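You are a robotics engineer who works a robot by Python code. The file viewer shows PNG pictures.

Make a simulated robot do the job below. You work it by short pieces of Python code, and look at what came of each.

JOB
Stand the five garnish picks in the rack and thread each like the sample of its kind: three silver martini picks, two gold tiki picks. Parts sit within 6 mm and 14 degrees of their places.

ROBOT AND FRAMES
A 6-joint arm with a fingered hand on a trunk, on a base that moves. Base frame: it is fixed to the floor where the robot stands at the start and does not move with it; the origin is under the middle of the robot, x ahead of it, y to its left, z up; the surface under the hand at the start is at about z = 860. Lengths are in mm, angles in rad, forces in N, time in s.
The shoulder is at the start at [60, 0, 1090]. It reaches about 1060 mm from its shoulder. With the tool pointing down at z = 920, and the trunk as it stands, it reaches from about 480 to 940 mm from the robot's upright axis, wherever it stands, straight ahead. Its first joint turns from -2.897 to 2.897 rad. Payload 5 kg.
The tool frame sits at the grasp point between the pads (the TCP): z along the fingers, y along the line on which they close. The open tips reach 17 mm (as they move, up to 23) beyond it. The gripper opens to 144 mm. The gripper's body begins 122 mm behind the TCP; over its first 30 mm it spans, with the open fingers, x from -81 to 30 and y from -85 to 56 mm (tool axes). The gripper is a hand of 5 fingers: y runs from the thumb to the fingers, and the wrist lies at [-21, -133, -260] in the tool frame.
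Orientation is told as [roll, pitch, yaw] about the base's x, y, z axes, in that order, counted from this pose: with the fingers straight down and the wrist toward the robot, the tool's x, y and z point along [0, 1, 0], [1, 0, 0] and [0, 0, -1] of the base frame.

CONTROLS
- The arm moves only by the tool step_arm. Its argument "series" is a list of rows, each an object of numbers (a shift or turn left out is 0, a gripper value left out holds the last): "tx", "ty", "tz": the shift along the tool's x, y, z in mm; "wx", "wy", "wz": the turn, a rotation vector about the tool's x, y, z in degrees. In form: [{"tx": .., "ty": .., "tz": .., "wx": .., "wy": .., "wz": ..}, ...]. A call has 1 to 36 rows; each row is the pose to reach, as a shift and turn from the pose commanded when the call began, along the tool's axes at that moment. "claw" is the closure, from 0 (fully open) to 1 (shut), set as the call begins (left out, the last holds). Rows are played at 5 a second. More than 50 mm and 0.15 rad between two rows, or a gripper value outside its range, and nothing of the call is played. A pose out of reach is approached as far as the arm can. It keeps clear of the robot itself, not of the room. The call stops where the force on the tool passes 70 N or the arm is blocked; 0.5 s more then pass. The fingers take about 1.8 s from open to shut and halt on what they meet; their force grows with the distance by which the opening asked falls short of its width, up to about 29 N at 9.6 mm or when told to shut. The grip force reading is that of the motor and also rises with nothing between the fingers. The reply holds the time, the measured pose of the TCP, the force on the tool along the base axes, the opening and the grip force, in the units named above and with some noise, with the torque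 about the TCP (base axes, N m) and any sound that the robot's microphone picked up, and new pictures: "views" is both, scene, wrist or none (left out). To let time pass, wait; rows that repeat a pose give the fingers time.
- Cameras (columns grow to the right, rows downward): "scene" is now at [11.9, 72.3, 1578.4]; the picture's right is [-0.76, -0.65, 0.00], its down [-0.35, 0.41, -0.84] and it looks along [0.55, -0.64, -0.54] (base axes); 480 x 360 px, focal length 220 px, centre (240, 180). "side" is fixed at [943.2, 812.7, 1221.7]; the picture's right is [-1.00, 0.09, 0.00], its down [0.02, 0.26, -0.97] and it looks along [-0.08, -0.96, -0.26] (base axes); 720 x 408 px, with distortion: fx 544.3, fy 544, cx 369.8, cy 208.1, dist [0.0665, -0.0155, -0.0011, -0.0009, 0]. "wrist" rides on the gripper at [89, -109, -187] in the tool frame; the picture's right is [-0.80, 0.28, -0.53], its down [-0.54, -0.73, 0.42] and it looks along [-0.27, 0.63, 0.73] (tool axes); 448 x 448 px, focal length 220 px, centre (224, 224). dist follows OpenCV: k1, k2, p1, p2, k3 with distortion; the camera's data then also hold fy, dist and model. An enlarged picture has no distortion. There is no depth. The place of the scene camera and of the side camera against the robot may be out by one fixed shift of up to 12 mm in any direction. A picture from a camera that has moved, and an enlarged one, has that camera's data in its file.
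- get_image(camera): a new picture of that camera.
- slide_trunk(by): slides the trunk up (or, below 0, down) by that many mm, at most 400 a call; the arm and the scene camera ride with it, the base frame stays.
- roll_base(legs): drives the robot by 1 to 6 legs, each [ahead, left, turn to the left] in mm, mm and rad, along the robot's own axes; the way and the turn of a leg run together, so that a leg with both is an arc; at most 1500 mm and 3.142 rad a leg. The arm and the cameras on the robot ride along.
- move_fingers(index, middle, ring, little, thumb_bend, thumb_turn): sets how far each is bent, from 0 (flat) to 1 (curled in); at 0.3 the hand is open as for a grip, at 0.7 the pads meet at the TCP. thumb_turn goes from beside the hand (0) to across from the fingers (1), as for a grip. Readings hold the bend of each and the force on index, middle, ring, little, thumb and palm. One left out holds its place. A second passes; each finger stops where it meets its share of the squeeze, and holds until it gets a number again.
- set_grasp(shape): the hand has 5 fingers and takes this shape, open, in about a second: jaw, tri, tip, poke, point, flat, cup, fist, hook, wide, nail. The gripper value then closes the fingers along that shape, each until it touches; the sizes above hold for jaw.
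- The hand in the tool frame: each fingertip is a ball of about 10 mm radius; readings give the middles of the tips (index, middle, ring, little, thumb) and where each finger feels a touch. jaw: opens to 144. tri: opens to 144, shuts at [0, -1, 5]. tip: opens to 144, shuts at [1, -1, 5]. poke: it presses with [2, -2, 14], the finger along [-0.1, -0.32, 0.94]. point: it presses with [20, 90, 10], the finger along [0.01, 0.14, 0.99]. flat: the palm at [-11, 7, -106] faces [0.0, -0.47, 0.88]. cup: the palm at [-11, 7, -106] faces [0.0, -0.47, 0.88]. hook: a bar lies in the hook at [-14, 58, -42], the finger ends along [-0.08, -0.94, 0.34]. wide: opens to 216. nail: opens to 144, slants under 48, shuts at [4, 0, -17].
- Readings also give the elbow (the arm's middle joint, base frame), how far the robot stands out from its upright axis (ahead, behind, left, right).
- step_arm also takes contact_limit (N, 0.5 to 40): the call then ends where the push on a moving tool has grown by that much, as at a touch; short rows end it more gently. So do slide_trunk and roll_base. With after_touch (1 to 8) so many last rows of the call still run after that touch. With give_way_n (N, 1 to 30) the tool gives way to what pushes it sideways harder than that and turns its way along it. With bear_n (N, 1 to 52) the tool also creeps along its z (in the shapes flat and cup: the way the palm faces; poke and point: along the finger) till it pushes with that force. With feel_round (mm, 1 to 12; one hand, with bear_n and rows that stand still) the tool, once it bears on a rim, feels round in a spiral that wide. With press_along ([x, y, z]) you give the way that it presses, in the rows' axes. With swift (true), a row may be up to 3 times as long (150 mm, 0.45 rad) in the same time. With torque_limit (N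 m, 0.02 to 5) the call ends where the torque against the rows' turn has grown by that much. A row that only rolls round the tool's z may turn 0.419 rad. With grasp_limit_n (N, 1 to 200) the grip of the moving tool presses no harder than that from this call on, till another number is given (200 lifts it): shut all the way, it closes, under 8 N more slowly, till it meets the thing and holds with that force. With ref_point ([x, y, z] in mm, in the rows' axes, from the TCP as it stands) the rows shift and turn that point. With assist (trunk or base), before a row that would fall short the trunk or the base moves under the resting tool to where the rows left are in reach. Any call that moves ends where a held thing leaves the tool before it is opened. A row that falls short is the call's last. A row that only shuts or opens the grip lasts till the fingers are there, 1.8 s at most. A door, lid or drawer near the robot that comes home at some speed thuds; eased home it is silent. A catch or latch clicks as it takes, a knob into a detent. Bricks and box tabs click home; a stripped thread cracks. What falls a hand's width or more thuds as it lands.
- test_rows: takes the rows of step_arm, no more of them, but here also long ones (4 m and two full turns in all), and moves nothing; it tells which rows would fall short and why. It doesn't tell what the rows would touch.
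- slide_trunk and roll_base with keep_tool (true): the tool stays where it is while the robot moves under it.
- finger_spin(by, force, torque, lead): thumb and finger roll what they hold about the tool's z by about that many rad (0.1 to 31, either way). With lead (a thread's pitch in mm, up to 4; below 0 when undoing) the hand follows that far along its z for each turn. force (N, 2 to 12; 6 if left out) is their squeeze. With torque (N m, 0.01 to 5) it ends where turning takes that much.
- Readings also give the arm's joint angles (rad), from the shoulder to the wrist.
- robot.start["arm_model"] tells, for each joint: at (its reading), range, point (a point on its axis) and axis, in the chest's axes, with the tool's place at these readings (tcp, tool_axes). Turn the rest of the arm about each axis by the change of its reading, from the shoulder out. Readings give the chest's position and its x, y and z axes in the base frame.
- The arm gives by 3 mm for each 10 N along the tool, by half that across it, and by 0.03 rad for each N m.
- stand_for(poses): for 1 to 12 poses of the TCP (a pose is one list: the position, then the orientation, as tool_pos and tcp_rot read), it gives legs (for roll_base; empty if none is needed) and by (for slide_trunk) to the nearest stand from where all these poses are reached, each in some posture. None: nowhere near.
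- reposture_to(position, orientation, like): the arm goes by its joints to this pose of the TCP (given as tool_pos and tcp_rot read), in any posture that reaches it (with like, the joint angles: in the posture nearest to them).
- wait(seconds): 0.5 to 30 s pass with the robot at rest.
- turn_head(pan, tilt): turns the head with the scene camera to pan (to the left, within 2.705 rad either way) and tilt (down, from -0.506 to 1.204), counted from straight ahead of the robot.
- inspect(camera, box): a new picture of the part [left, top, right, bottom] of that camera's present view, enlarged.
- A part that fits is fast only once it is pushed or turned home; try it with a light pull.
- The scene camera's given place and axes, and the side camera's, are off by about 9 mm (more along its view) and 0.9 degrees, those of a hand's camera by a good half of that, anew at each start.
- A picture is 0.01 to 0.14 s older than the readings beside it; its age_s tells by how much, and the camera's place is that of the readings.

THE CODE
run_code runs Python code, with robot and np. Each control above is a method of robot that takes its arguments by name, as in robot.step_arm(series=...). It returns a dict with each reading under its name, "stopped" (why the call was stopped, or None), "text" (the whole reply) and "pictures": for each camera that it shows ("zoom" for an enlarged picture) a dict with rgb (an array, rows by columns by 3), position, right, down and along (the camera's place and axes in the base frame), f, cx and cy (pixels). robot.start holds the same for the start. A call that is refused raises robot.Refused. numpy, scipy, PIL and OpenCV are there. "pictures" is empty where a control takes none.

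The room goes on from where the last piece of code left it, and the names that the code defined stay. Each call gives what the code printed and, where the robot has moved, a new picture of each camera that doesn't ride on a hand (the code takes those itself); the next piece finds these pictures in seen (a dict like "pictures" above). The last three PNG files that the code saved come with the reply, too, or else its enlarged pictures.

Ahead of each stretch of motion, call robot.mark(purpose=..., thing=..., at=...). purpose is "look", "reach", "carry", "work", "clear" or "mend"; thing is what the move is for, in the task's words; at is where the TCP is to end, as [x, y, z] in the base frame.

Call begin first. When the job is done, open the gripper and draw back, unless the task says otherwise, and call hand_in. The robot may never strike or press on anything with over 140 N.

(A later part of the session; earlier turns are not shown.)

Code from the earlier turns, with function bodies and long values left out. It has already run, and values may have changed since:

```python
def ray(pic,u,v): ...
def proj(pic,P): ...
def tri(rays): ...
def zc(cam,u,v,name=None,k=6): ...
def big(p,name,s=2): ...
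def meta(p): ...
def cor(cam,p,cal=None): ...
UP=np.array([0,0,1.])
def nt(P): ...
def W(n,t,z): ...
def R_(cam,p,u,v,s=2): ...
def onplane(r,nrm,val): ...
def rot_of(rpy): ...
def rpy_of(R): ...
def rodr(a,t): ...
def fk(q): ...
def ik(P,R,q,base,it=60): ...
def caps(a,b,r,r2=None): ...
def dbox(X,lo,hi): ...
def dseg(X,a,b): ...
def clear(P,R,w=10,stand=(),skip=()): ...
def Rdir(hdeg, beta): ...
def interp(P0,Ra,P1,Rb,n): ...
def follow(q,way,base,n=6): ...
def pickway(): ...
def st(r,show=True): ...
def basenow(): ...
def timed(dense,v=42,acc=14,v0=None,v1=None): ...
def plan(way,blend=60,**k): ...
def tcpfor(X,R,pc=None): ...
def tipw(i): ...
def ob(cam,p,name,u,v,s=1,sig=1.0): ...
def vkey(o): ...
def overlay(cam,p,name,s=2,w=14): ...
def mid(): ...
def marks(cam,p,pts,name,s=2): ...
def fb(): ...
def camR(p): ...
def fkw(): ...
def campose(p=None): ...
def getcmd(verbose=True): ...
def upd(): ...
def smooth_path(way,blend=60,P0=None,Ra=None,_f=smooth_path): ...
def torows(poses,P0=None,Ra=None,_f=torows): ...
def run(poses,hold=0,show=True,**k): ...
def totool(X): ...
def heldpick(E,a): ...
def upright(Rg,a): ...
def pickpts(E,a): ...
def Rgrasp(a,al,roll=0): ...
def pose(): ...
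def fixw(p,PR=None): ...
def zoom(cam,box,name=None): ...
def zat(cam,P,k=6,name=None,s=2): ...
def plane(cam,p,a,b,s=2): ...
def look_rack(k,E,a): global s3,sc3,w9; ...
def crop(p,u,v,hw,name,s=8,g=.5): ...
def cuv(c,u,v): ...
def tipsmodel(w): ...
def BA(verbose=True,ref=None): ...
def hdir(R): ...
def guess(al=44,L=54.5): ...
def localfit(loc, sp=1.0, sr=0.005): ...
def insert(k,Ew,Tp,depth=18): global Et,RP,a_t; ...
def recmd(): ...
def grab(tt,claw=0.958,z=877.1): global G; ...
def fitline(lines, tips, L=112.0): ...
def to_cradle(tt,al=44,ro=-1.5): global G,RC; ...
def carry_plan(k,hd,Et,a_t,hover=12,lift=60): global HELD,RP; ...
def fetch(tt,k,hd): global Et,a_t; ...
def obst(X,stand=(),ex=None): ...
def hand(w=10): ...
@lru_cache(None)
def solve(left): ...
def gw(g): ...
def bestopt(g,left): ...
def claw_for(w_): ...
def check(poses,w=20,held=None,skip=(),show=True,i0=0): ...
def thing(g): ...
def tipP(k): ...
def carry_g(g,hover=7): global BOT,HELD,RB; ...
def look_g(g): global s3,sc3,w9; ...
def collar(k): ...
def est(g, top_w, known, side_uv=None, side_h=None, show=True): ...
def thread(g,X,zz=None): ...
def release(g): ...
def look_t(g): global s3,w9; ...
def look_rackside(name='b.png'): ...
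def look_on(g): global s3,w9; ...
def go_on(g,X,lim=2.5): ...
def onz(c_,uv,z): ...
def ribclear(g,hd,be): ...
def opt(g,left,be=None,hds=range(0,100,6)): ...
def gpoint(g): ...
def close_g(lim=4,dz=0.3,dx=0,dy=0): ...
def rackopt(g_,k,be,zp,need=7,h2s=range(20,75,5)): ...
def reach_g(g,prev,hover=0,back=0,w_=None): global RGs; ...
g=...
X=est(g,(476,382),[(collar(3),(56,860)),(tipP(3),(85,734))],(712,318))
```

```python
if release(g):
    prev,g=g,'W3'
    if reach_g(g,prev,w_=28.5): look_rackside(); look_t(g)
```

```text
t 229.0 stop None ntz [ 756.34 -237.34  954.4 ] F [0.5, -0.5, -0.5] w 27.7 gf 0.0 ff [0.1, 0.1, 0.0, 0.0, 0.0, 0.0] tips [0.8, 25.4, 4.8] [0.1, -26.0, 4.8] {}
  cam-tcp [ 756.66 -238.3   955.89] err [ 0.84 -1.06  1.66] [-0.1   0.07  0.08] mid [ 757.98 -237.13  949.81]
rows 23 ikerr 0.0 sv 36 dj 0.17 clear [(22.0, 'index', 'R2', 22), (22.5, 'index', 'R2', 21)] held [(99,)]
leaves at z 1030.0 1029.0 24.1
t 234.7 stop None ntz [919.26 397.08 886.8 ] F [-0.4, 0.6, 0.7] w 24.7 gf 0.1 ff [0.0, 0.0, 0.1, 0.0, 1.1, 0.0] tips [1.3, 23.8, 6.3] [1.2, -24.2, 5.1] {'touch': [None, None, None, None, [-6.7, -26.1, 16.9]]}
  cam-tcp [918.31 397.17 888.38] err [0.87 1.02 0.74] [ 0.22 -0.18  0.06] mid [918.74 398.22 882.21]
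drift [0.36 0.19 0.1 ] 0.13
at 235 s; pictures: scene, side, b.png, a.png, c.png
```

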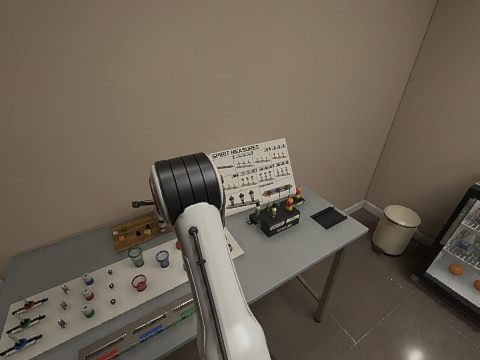

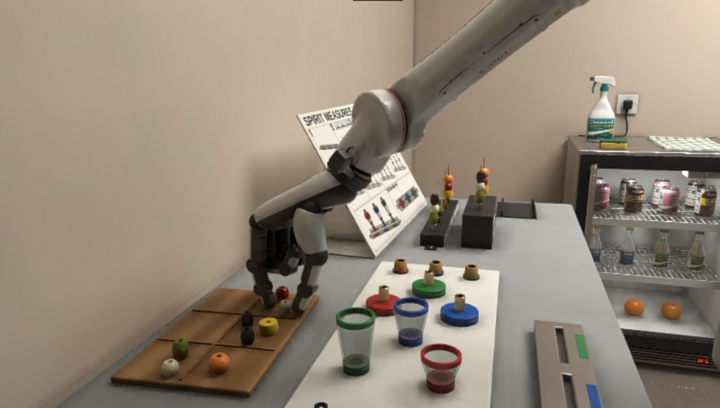

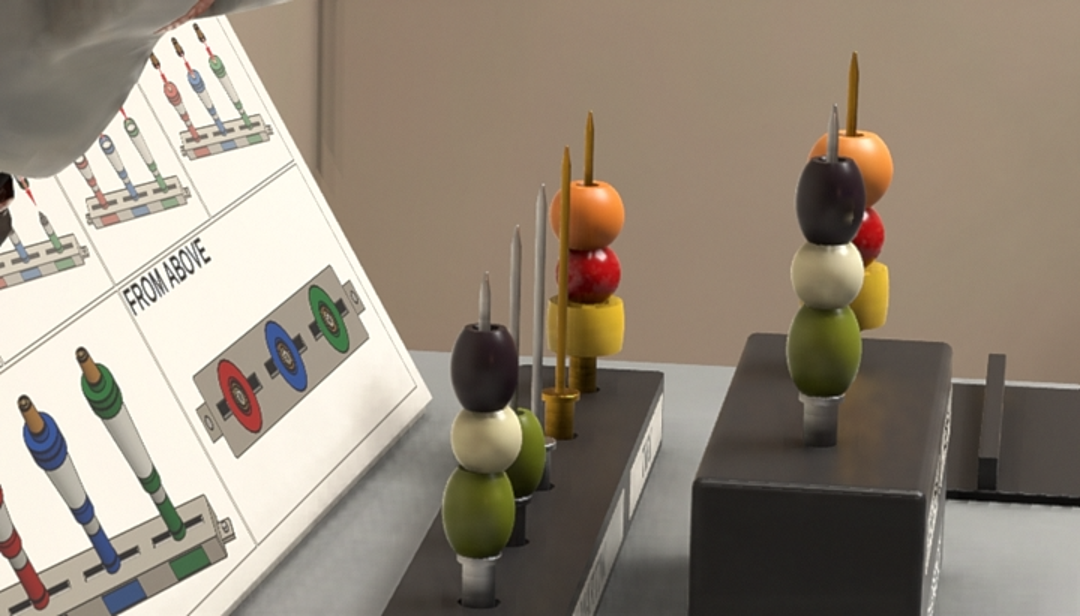

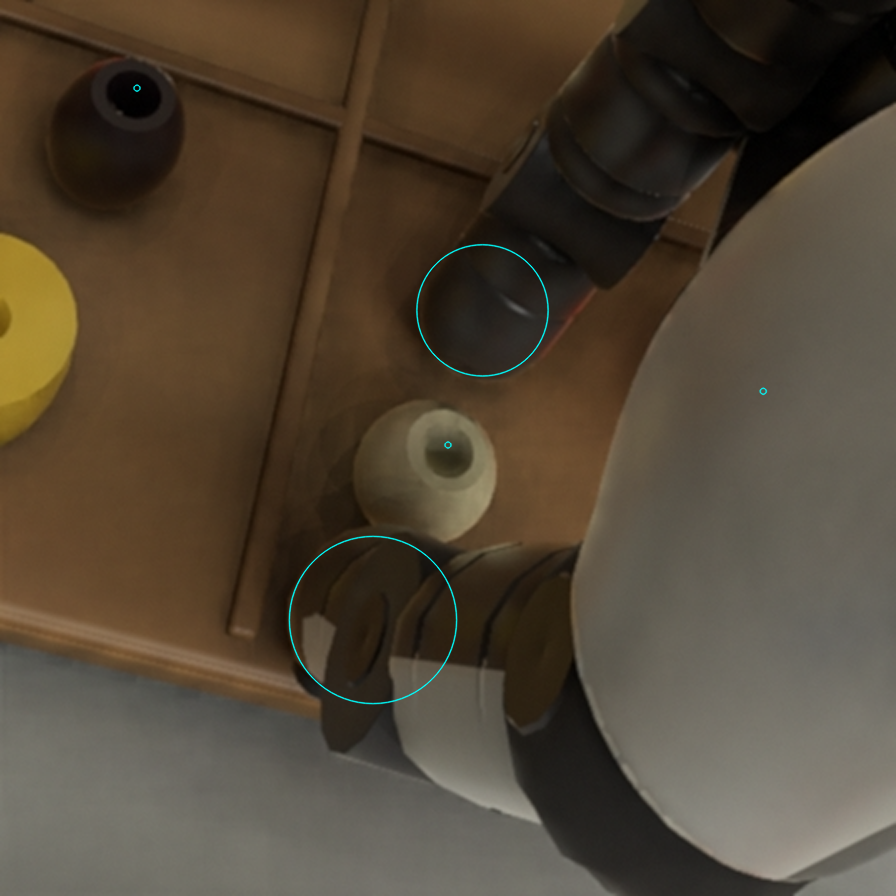

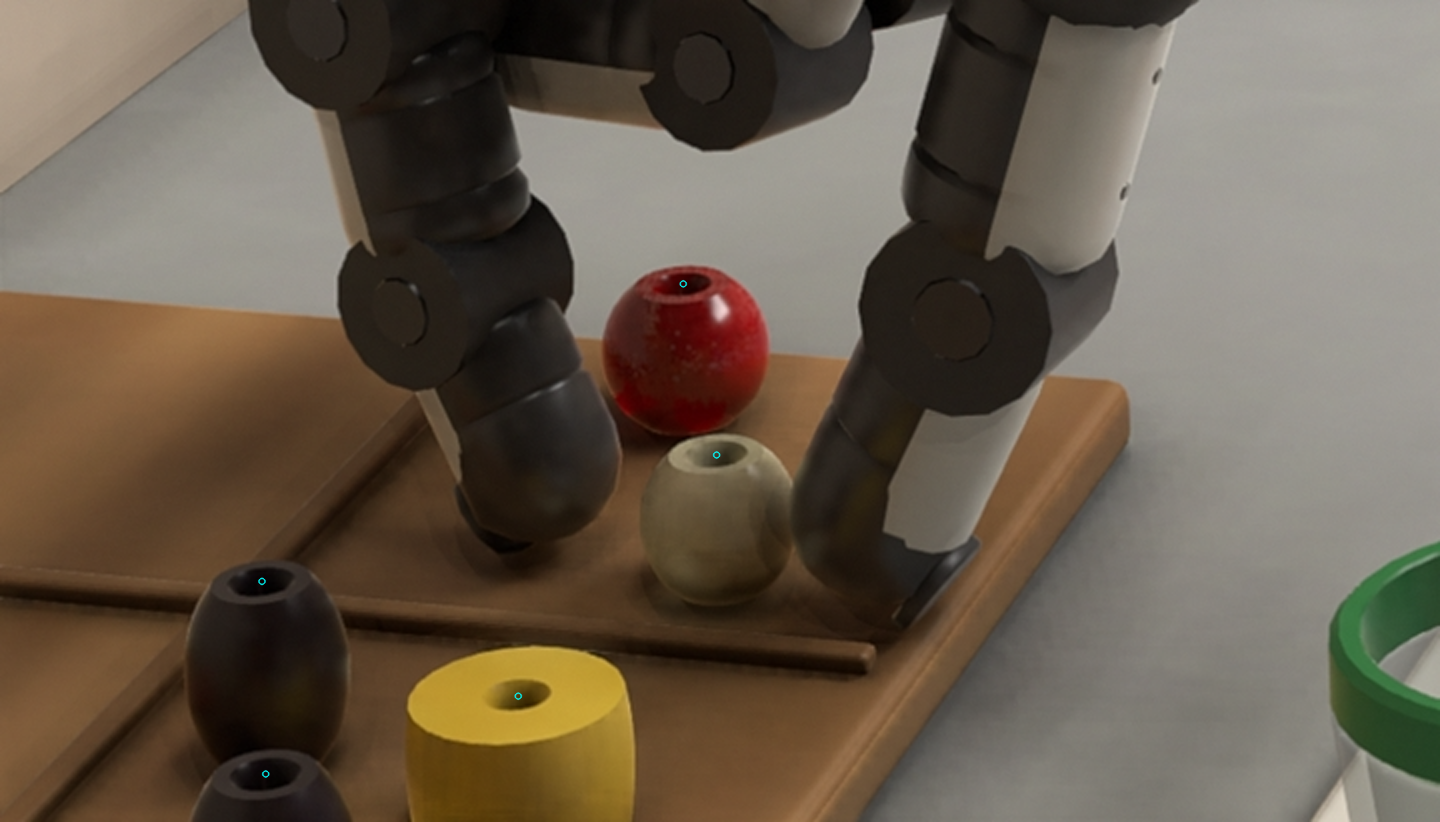

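```python
if close_g(dz=0.6,dy=-.6) and carry_g(g): look_g(g)
```

```text
t 235.8 stop None ntz [919.14 397.14 887.  ] F [-1.0, 0.3, 1.6] w 9.4 gf 4.2 ff [4.6, 0.1, 0.1, 0.0, 4.8, 0.1] tips [0.7, 15.6, 5.9] [0.0, -18.6, 4.9] {'touch': [[1.6, 6.8, 7.5], None, None, None, [-1.9, -8.9, 6.0]]}
  cam-tcp [918.13 397.23 888.54] err [1.56 1.13 0.38] [ 0.17 -0.25  0.05] mid [916.11 397.48 882.88]
gap 14.2
rows 18 ikerr 0.0 sv 38 dj 0.1 clear [(16.9, 'index', 'p1', 17), (18.9, 'index', 'p1', 16)] held [(4.0, 'p1', 17), (8.1, 'p1', 16)]
t 240.5 stop None ntz [ 755.97  -55.95 1004.  ] F [-0.7, -0.7, 0.0] w 8.6 gf 4.1 ff [5.0, 0.0, 0.1, 0.1, 5.0, 0.0] tips [1.3, 15.4, 6.4] [0.0, -18.4, 5.4] {'touch': [[2.0, 7.5, 8.2], None, None, None, [-0.5, -9.8, 6.1]]}
  cam-tcp [ 758.02  -55.29 1003.45] err [0.35 0.77 0.78] [ 0.23  0.1  -0.14] mid [758.55 -54.47 996.96]
drift [-0.18 -0.46  0.12] 0.13
at 241 s; pictures: scene, side, a.png, c.png, b.png
```

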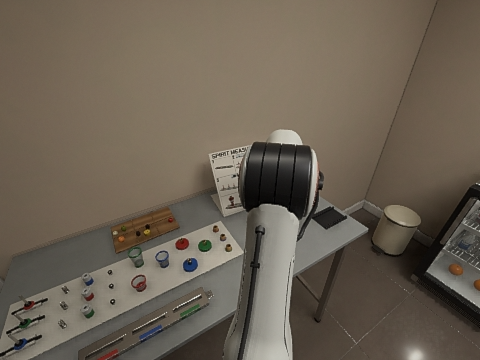

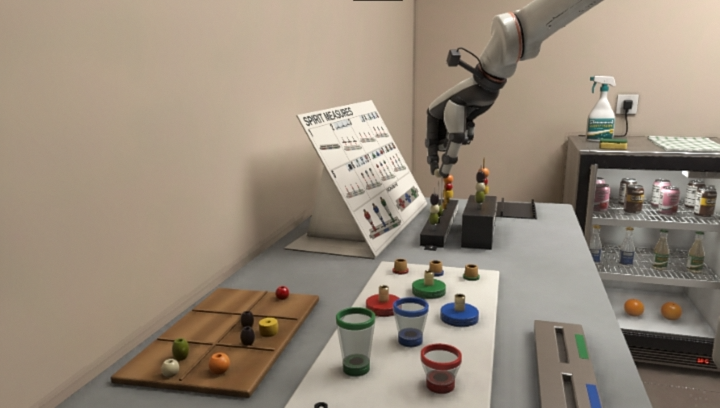

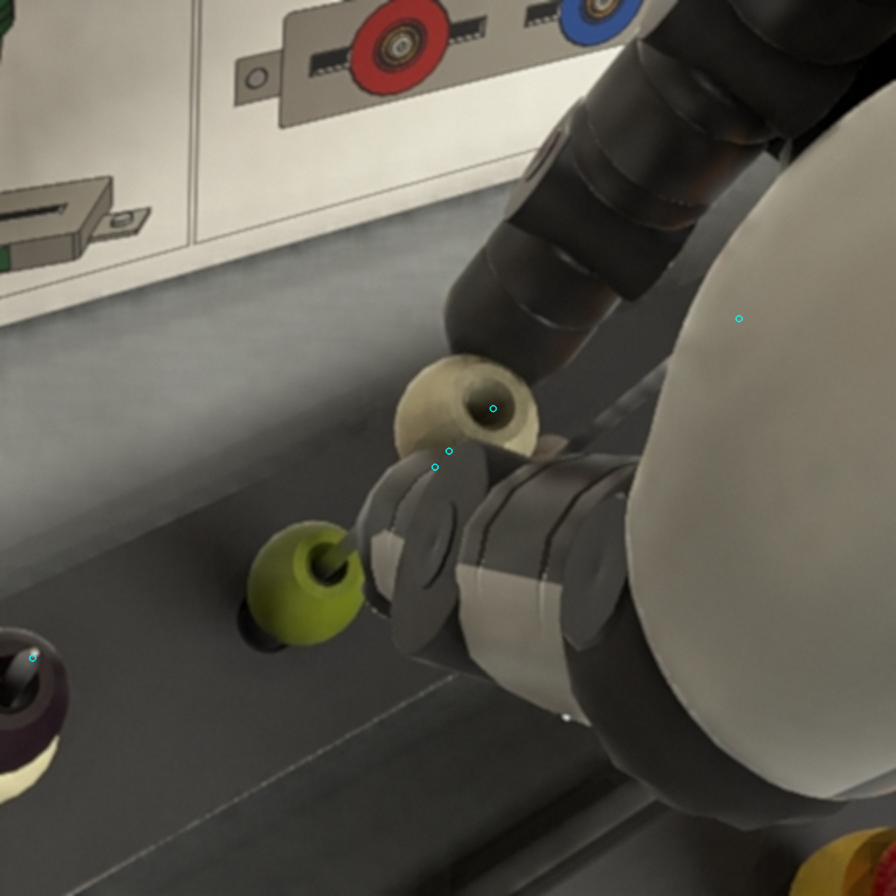

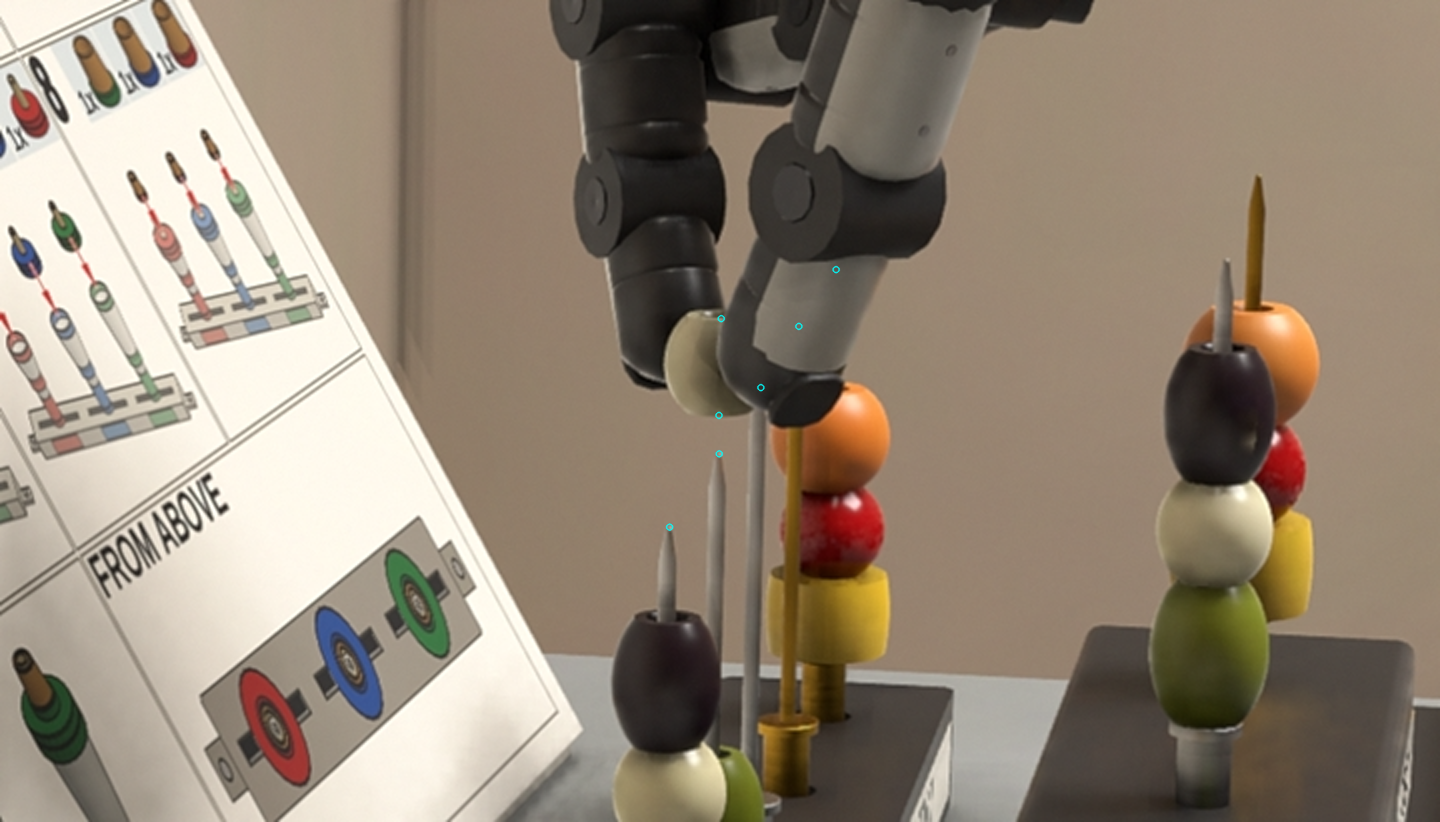

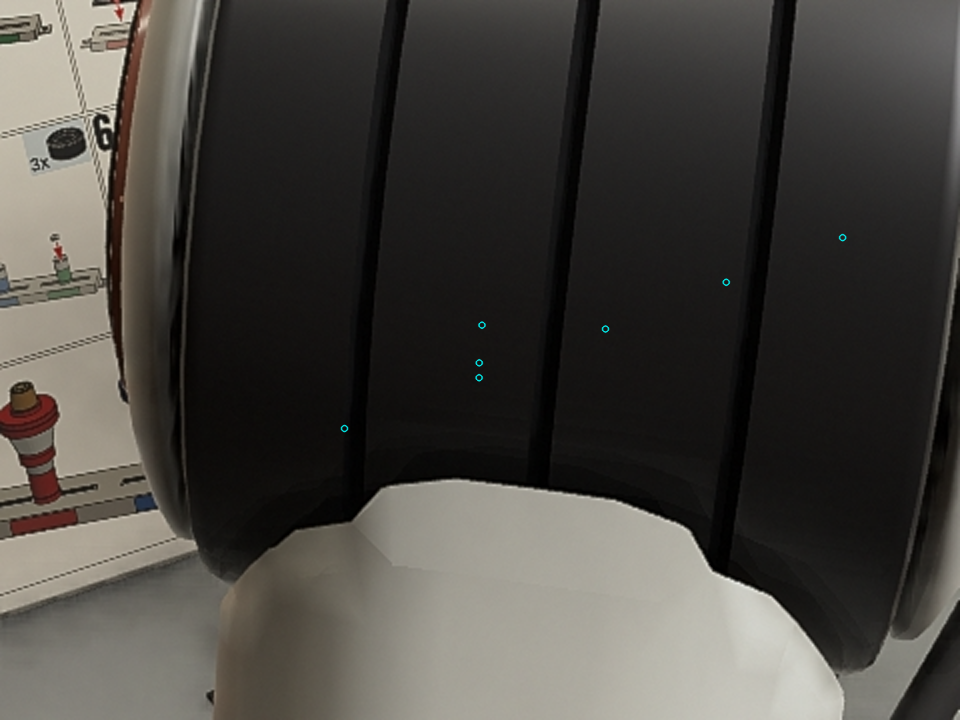

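```python
X=est(g,(490,404),[(collar(1)+UP*24.2,(329,563)),(tipP(0),(36,651))],(720,314))
r=go_on(g,X)
```

```text
hand [-0.61  0.83  0.34] seat [ 0.7   0.13 -0.33] bottom-tip [0.12 1.48 7.69] res [ 0.  -0.  -0.2  0.5  0.1 -0.1  0.1  0.3]
t 243.5 stop None ntz [759.02 -57.94 947.6 ] F [-0.3, 0.0, -0.6] w 8.6 gf 4.2 ff [5.0, 0.1, 0.0, 0.0, 5.0, 0.0] tips [1.3, 15.4, 6.4] [0.0, -18.4, 5.4] {'touch': [[1.2, 7.0, 7.7], None, None, None, [-1.6, -9.2, 5.8]]}
  cam-tcp [758.19 -56.86 947.87] err [ 0.4   0.4  -0.01] [ 0.01 -0.04 -0.06] mid [758.68 -55.67 942.16]
at 244 s; pictures: scene, side, c.png, a.png
```

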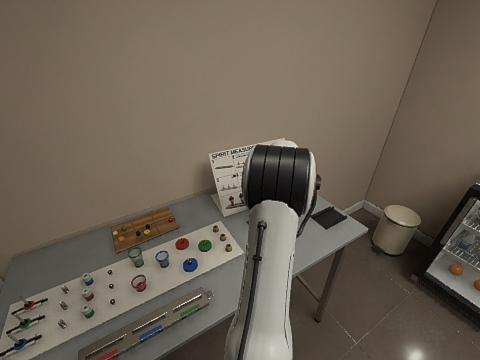

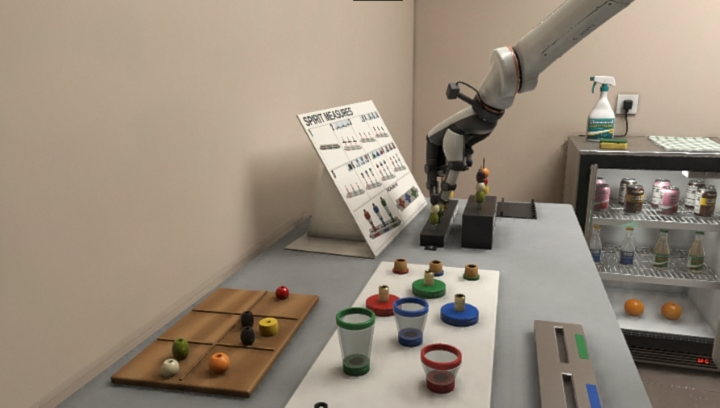

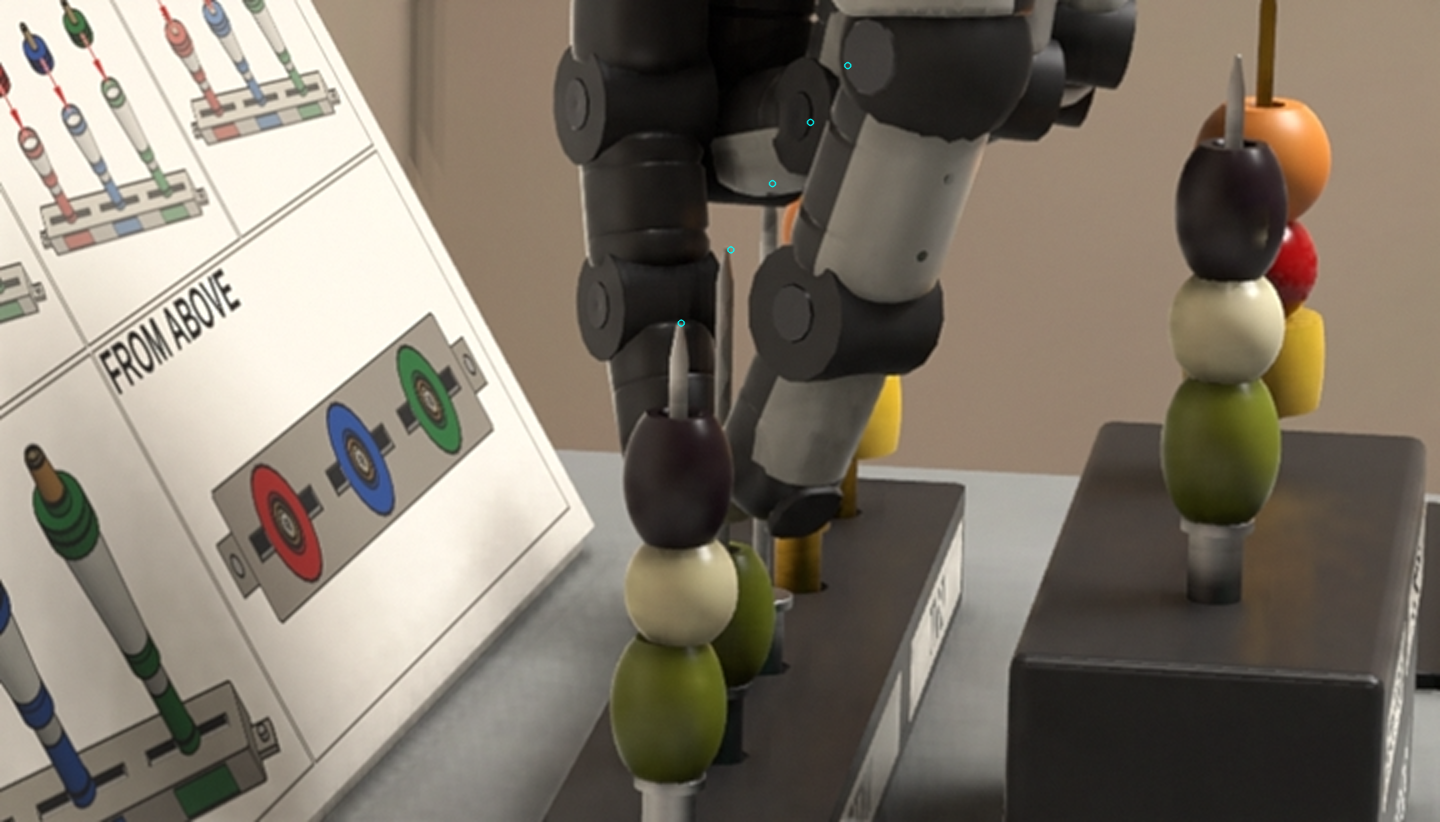

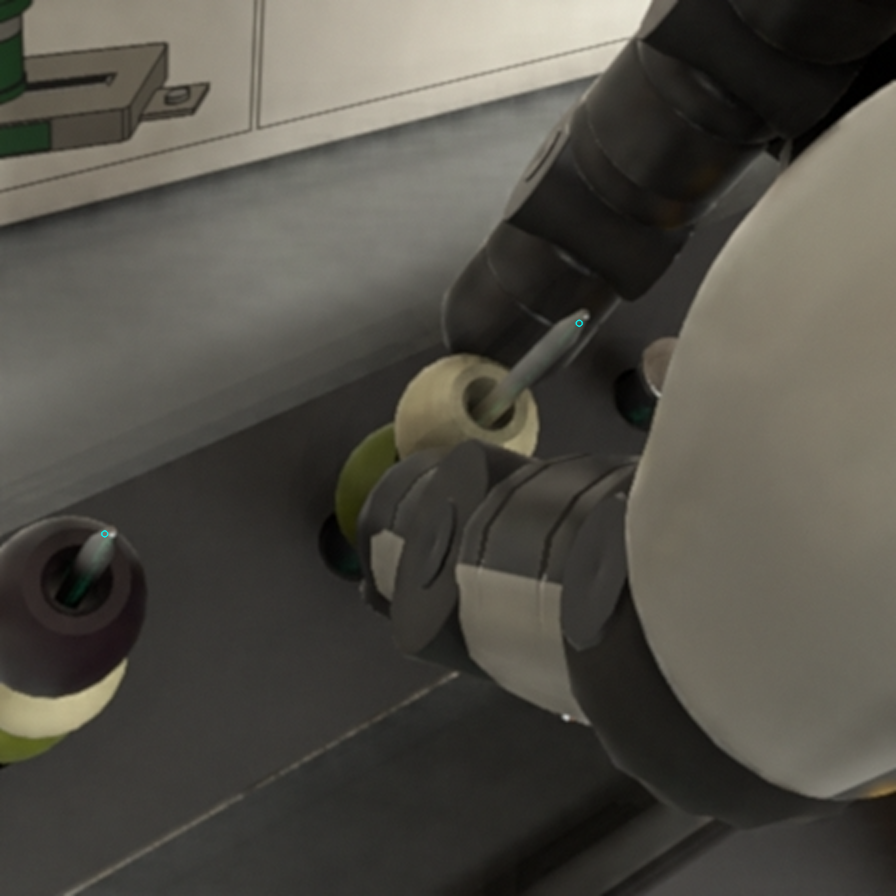

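```python
if release(g):
    prev,g=g,'B3'
    if reach_g(g,prev,w_=27.5): look_rackside(); look_t(g)
```

```text
t 245.0 stop None ntz [758.92 -57.98 947.8 ] F [-0.2, -0.3, -0.1] w 26.5 gf 0.0 ff [0.1, 0.1, 0.0, 0.0, 0.0, 0.0] tips [0.5, 24.0, 6.3] [-0.3, -24.8, 4.2] {}
  cam-tcp [758.11 -56.9  948.07] err [0.32 0.36 0.2 ] [ 0.   -0.05 -0.07] mid [759.12 -57.22 942.67]
rows 21 ikerr 0.0 sv 53 dj 0.14 clear [(10.8, 'index', 'B2', 20), (12.1, 'index', 'B2', 19)] held [(99,)]
leaves at z 1029.0 1028.0 20.5
t 250.2 stop None ntz [926.4  492.39 891.8 ] F [-0.6, -0.1, 0.8] w 26.6 gf 0.1 ff [0.0, 0.1, 0.0, 0.0, 0.0, 0.1] tips [0.5, 24.0, 6.3] [-0.3, -24.8, 4.2] {}
  cam-tcp [926.09 492.08 891.19] err [-0.78 -0.2   0.66] [ 0.1   0.06 -0.14] mid [928.09 492.77 885.34]
drift [-0.06  0.13 -0.04] 0.08
at 250 s; pictures: scene, side, b.png, a.png, c.png
```

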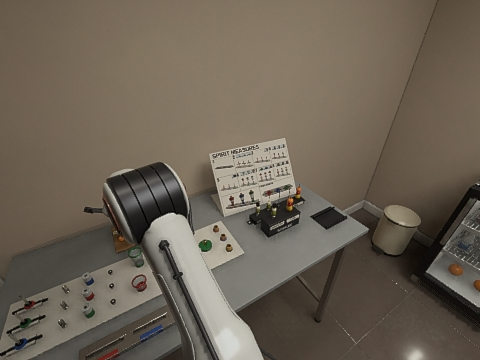

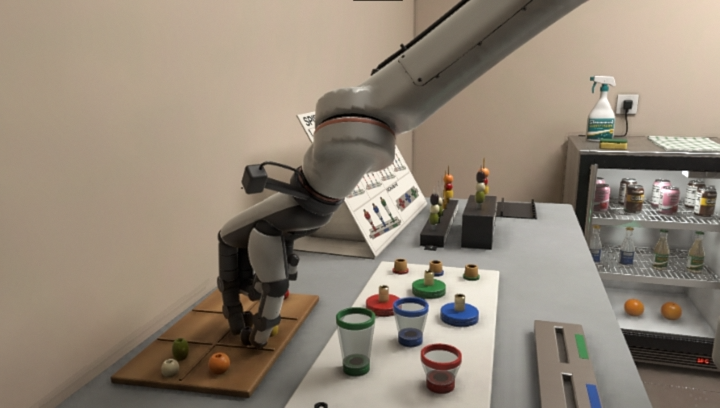

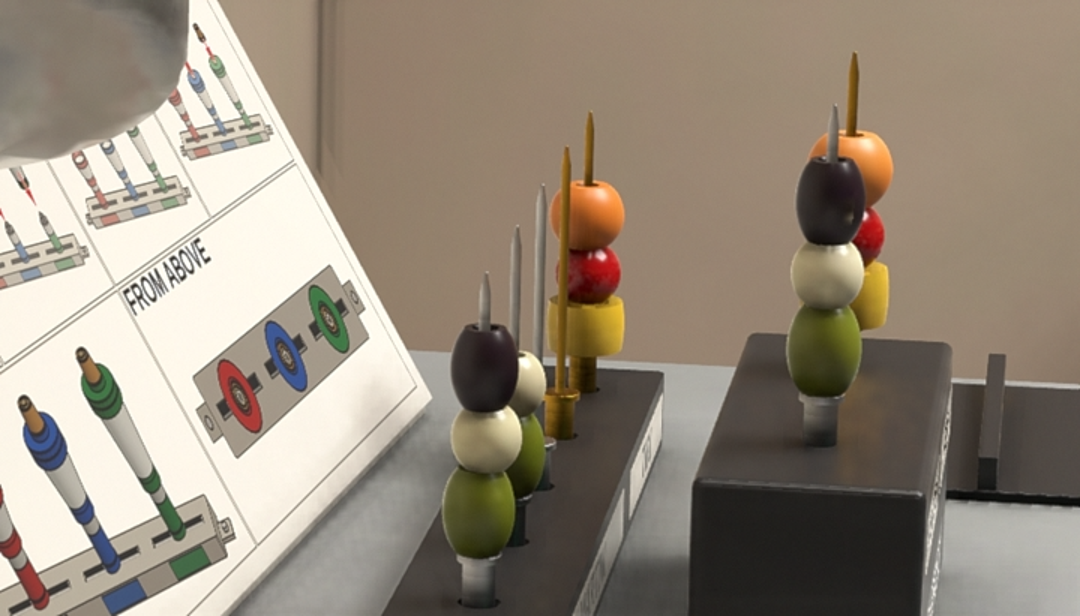

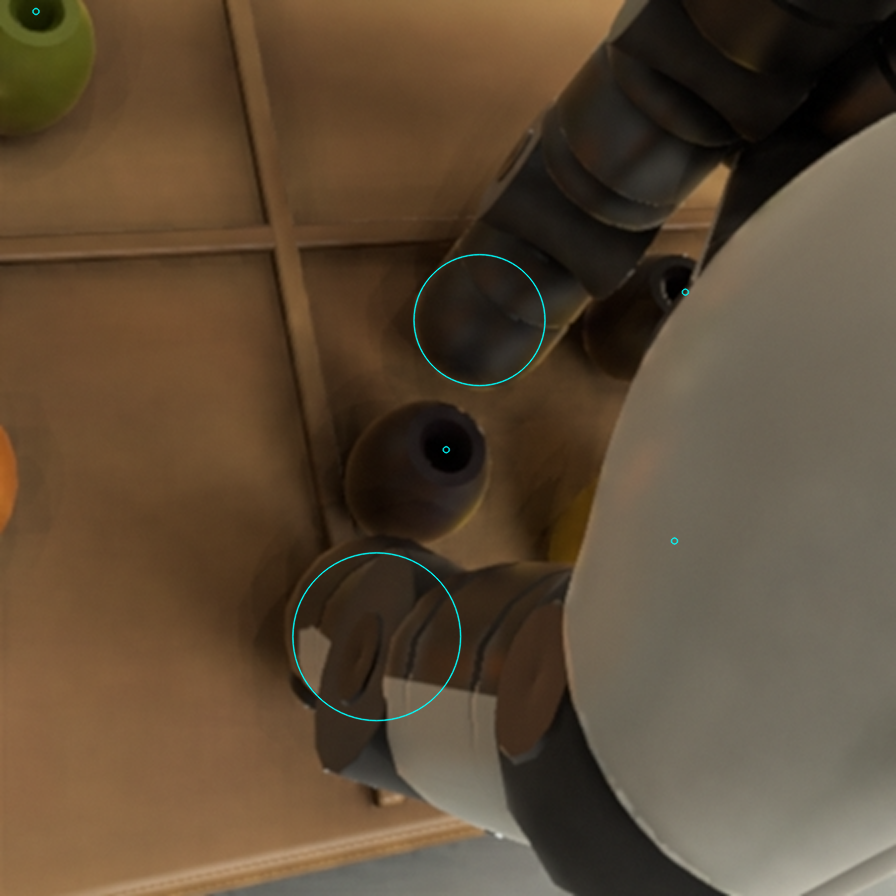

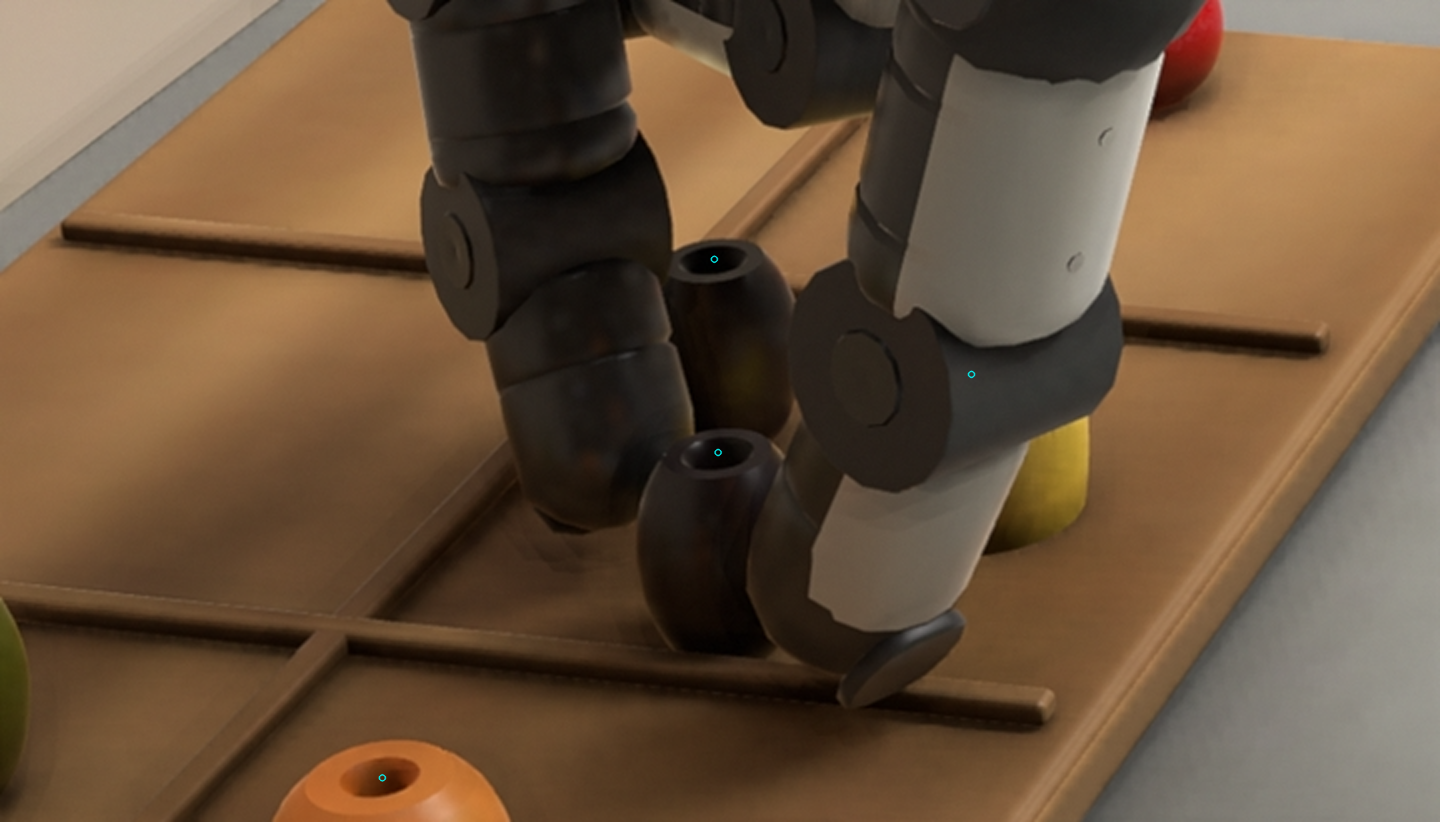

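```python
if close_g(dz=0) and carry_g(g): look_g(g)
```

```text
t 251.5 stop None ntz [926.37 492.49 891.7 ] F [-0.1, 0.1, -0.3] w 12.2 gf 4.1 ff [3.5, 0.0, 0.0, 0.0, 3.5, 0.1] tips [0.5, 14.5, 5.9] [0.0, -19.2, 4.2] {'touch': [[-0.4, 6.1, 6.8], None, None, None, [2.5, -11.0, 6.2]]}
  cam-tcp [926.   492.12 891.1 ] err [-0.91 -0.06  0.54] [ 0.07  0.05 -0.11] mid [926.18 493.93 885.6 ]
gap 13.7
rows 20 ikerr 0.0 sv 55 dj 0.13 clear [(18.4, 'thumb', 'p1', 19), (21.1, 'index', 'p1', 18)] held [(4.0, 'p1', 19), (8.1, 'p1', 18)]
t 256.5 stop None ntz [ 757.59  -56.01 1003.1 ] F [0.4, 0.3, -0.4] w 12.1 gf 4.3 ff [3.5, 0.1, 0.0, 0.0, 3.5, 0.0] tips [0.5, 14.5, 5.9] [0.0, -19.2, 4.2] {'touch': [[-0.1, 6.3, 7.3], None, None, None, [1.7, -10.4, 6.9]]}
  cam-tcp [ 757.93  -55.77 1004.86] err [-0.22  0.68 -0.22] [ 0.26 -0.06 -0.08] mid [ 758.06  -54.56 1000.12]
drift [-0.06 -0.15  0.03] 0.05
at 257 s; pictures: scene, side, a.png, c.png, b.png
```

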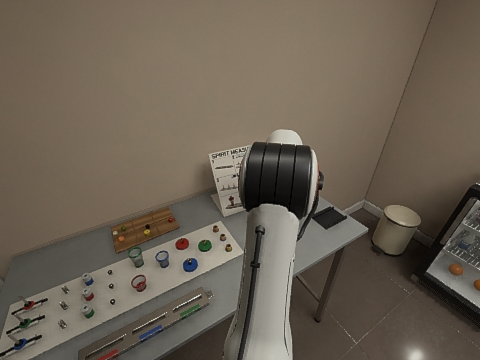

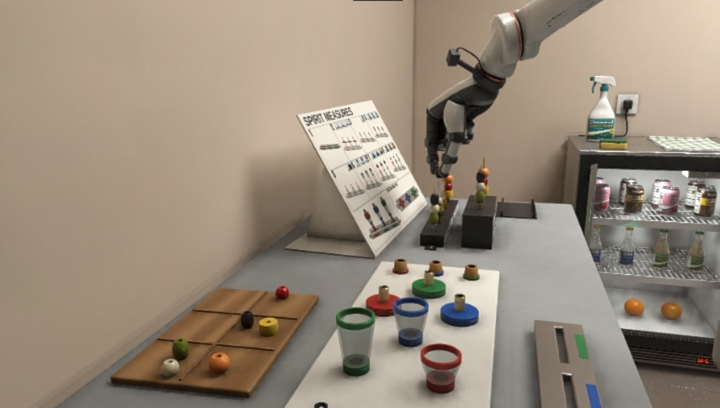

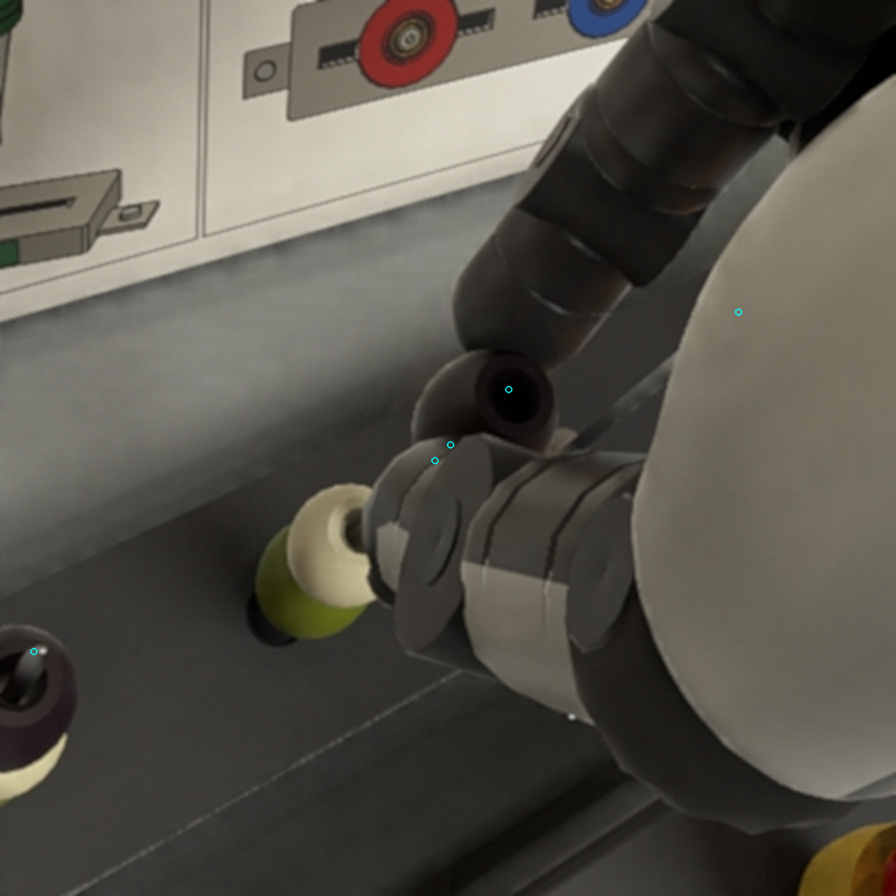

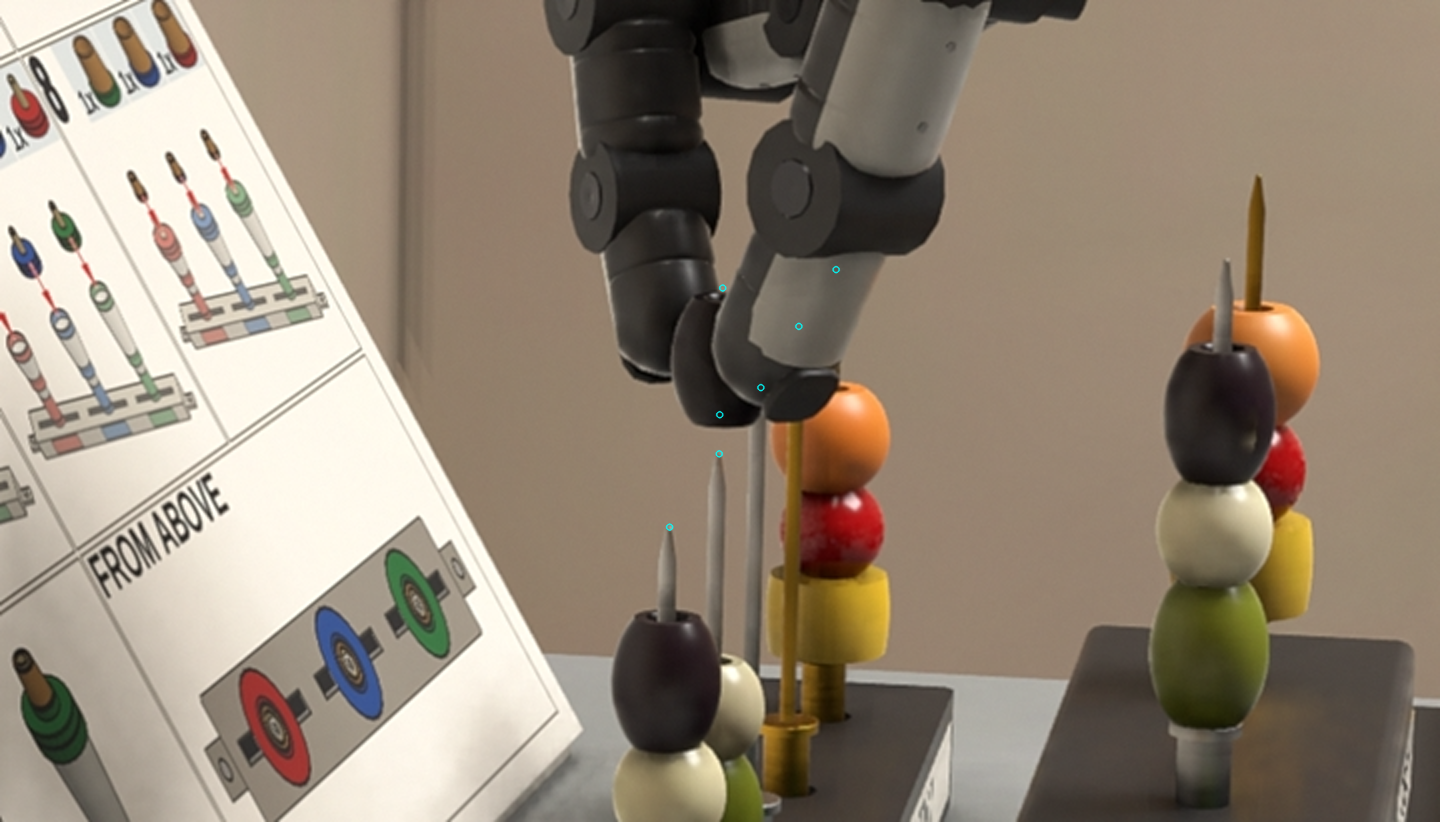

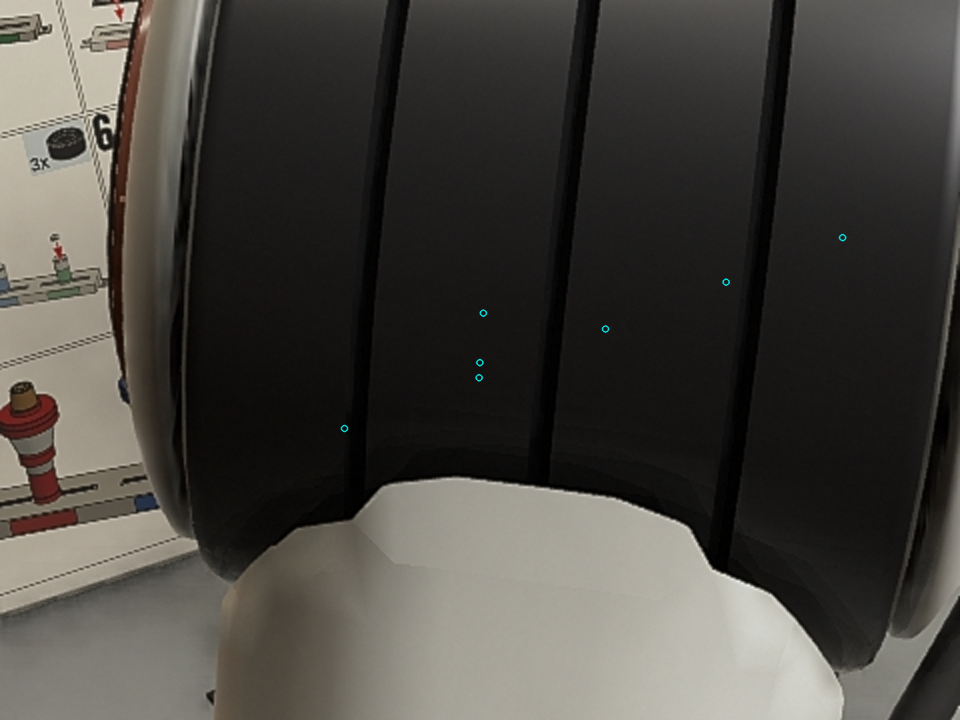

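```python
X=est(g,(514,396),[(collar(1)+UP*24.2,(338,556)),(tipP(0),(44,650))],(727,297))
r=go_on(g,X)
```

```text
hand [ 0.28  1.1  -1.06] seat [-1.18 -0.35  0.16] bottom-tip [-0.76  0.75  5.55] res [ 0.   0.  -0.6  0.6  0.1 -0.8 -0.3 -0.2]
t 258.9 stop None ntz [758.02 -56.92 963.2 ] F [-0.7, -0.4, -0.7] w 12.1 gf 4.5 ff [3.3, 0.0, 0.0, 0.1, 3.4, 0.0] tips [0.5, 14.5, 5.9] [0.0, -19.2, 4.2] {'touch': [[1.0, 5.8, 6.8], None, None, None, [1.9, -10.1, 6.3]]}
  cam-tcp [758.92 -57.15 964.38] err [-0.12 -0.02  0.28] [ 0.26 -0.08 -0.18] mid [758.94 -55.24 959.13]
at 259 s; pictures: scene, side, c.png, a.png
```

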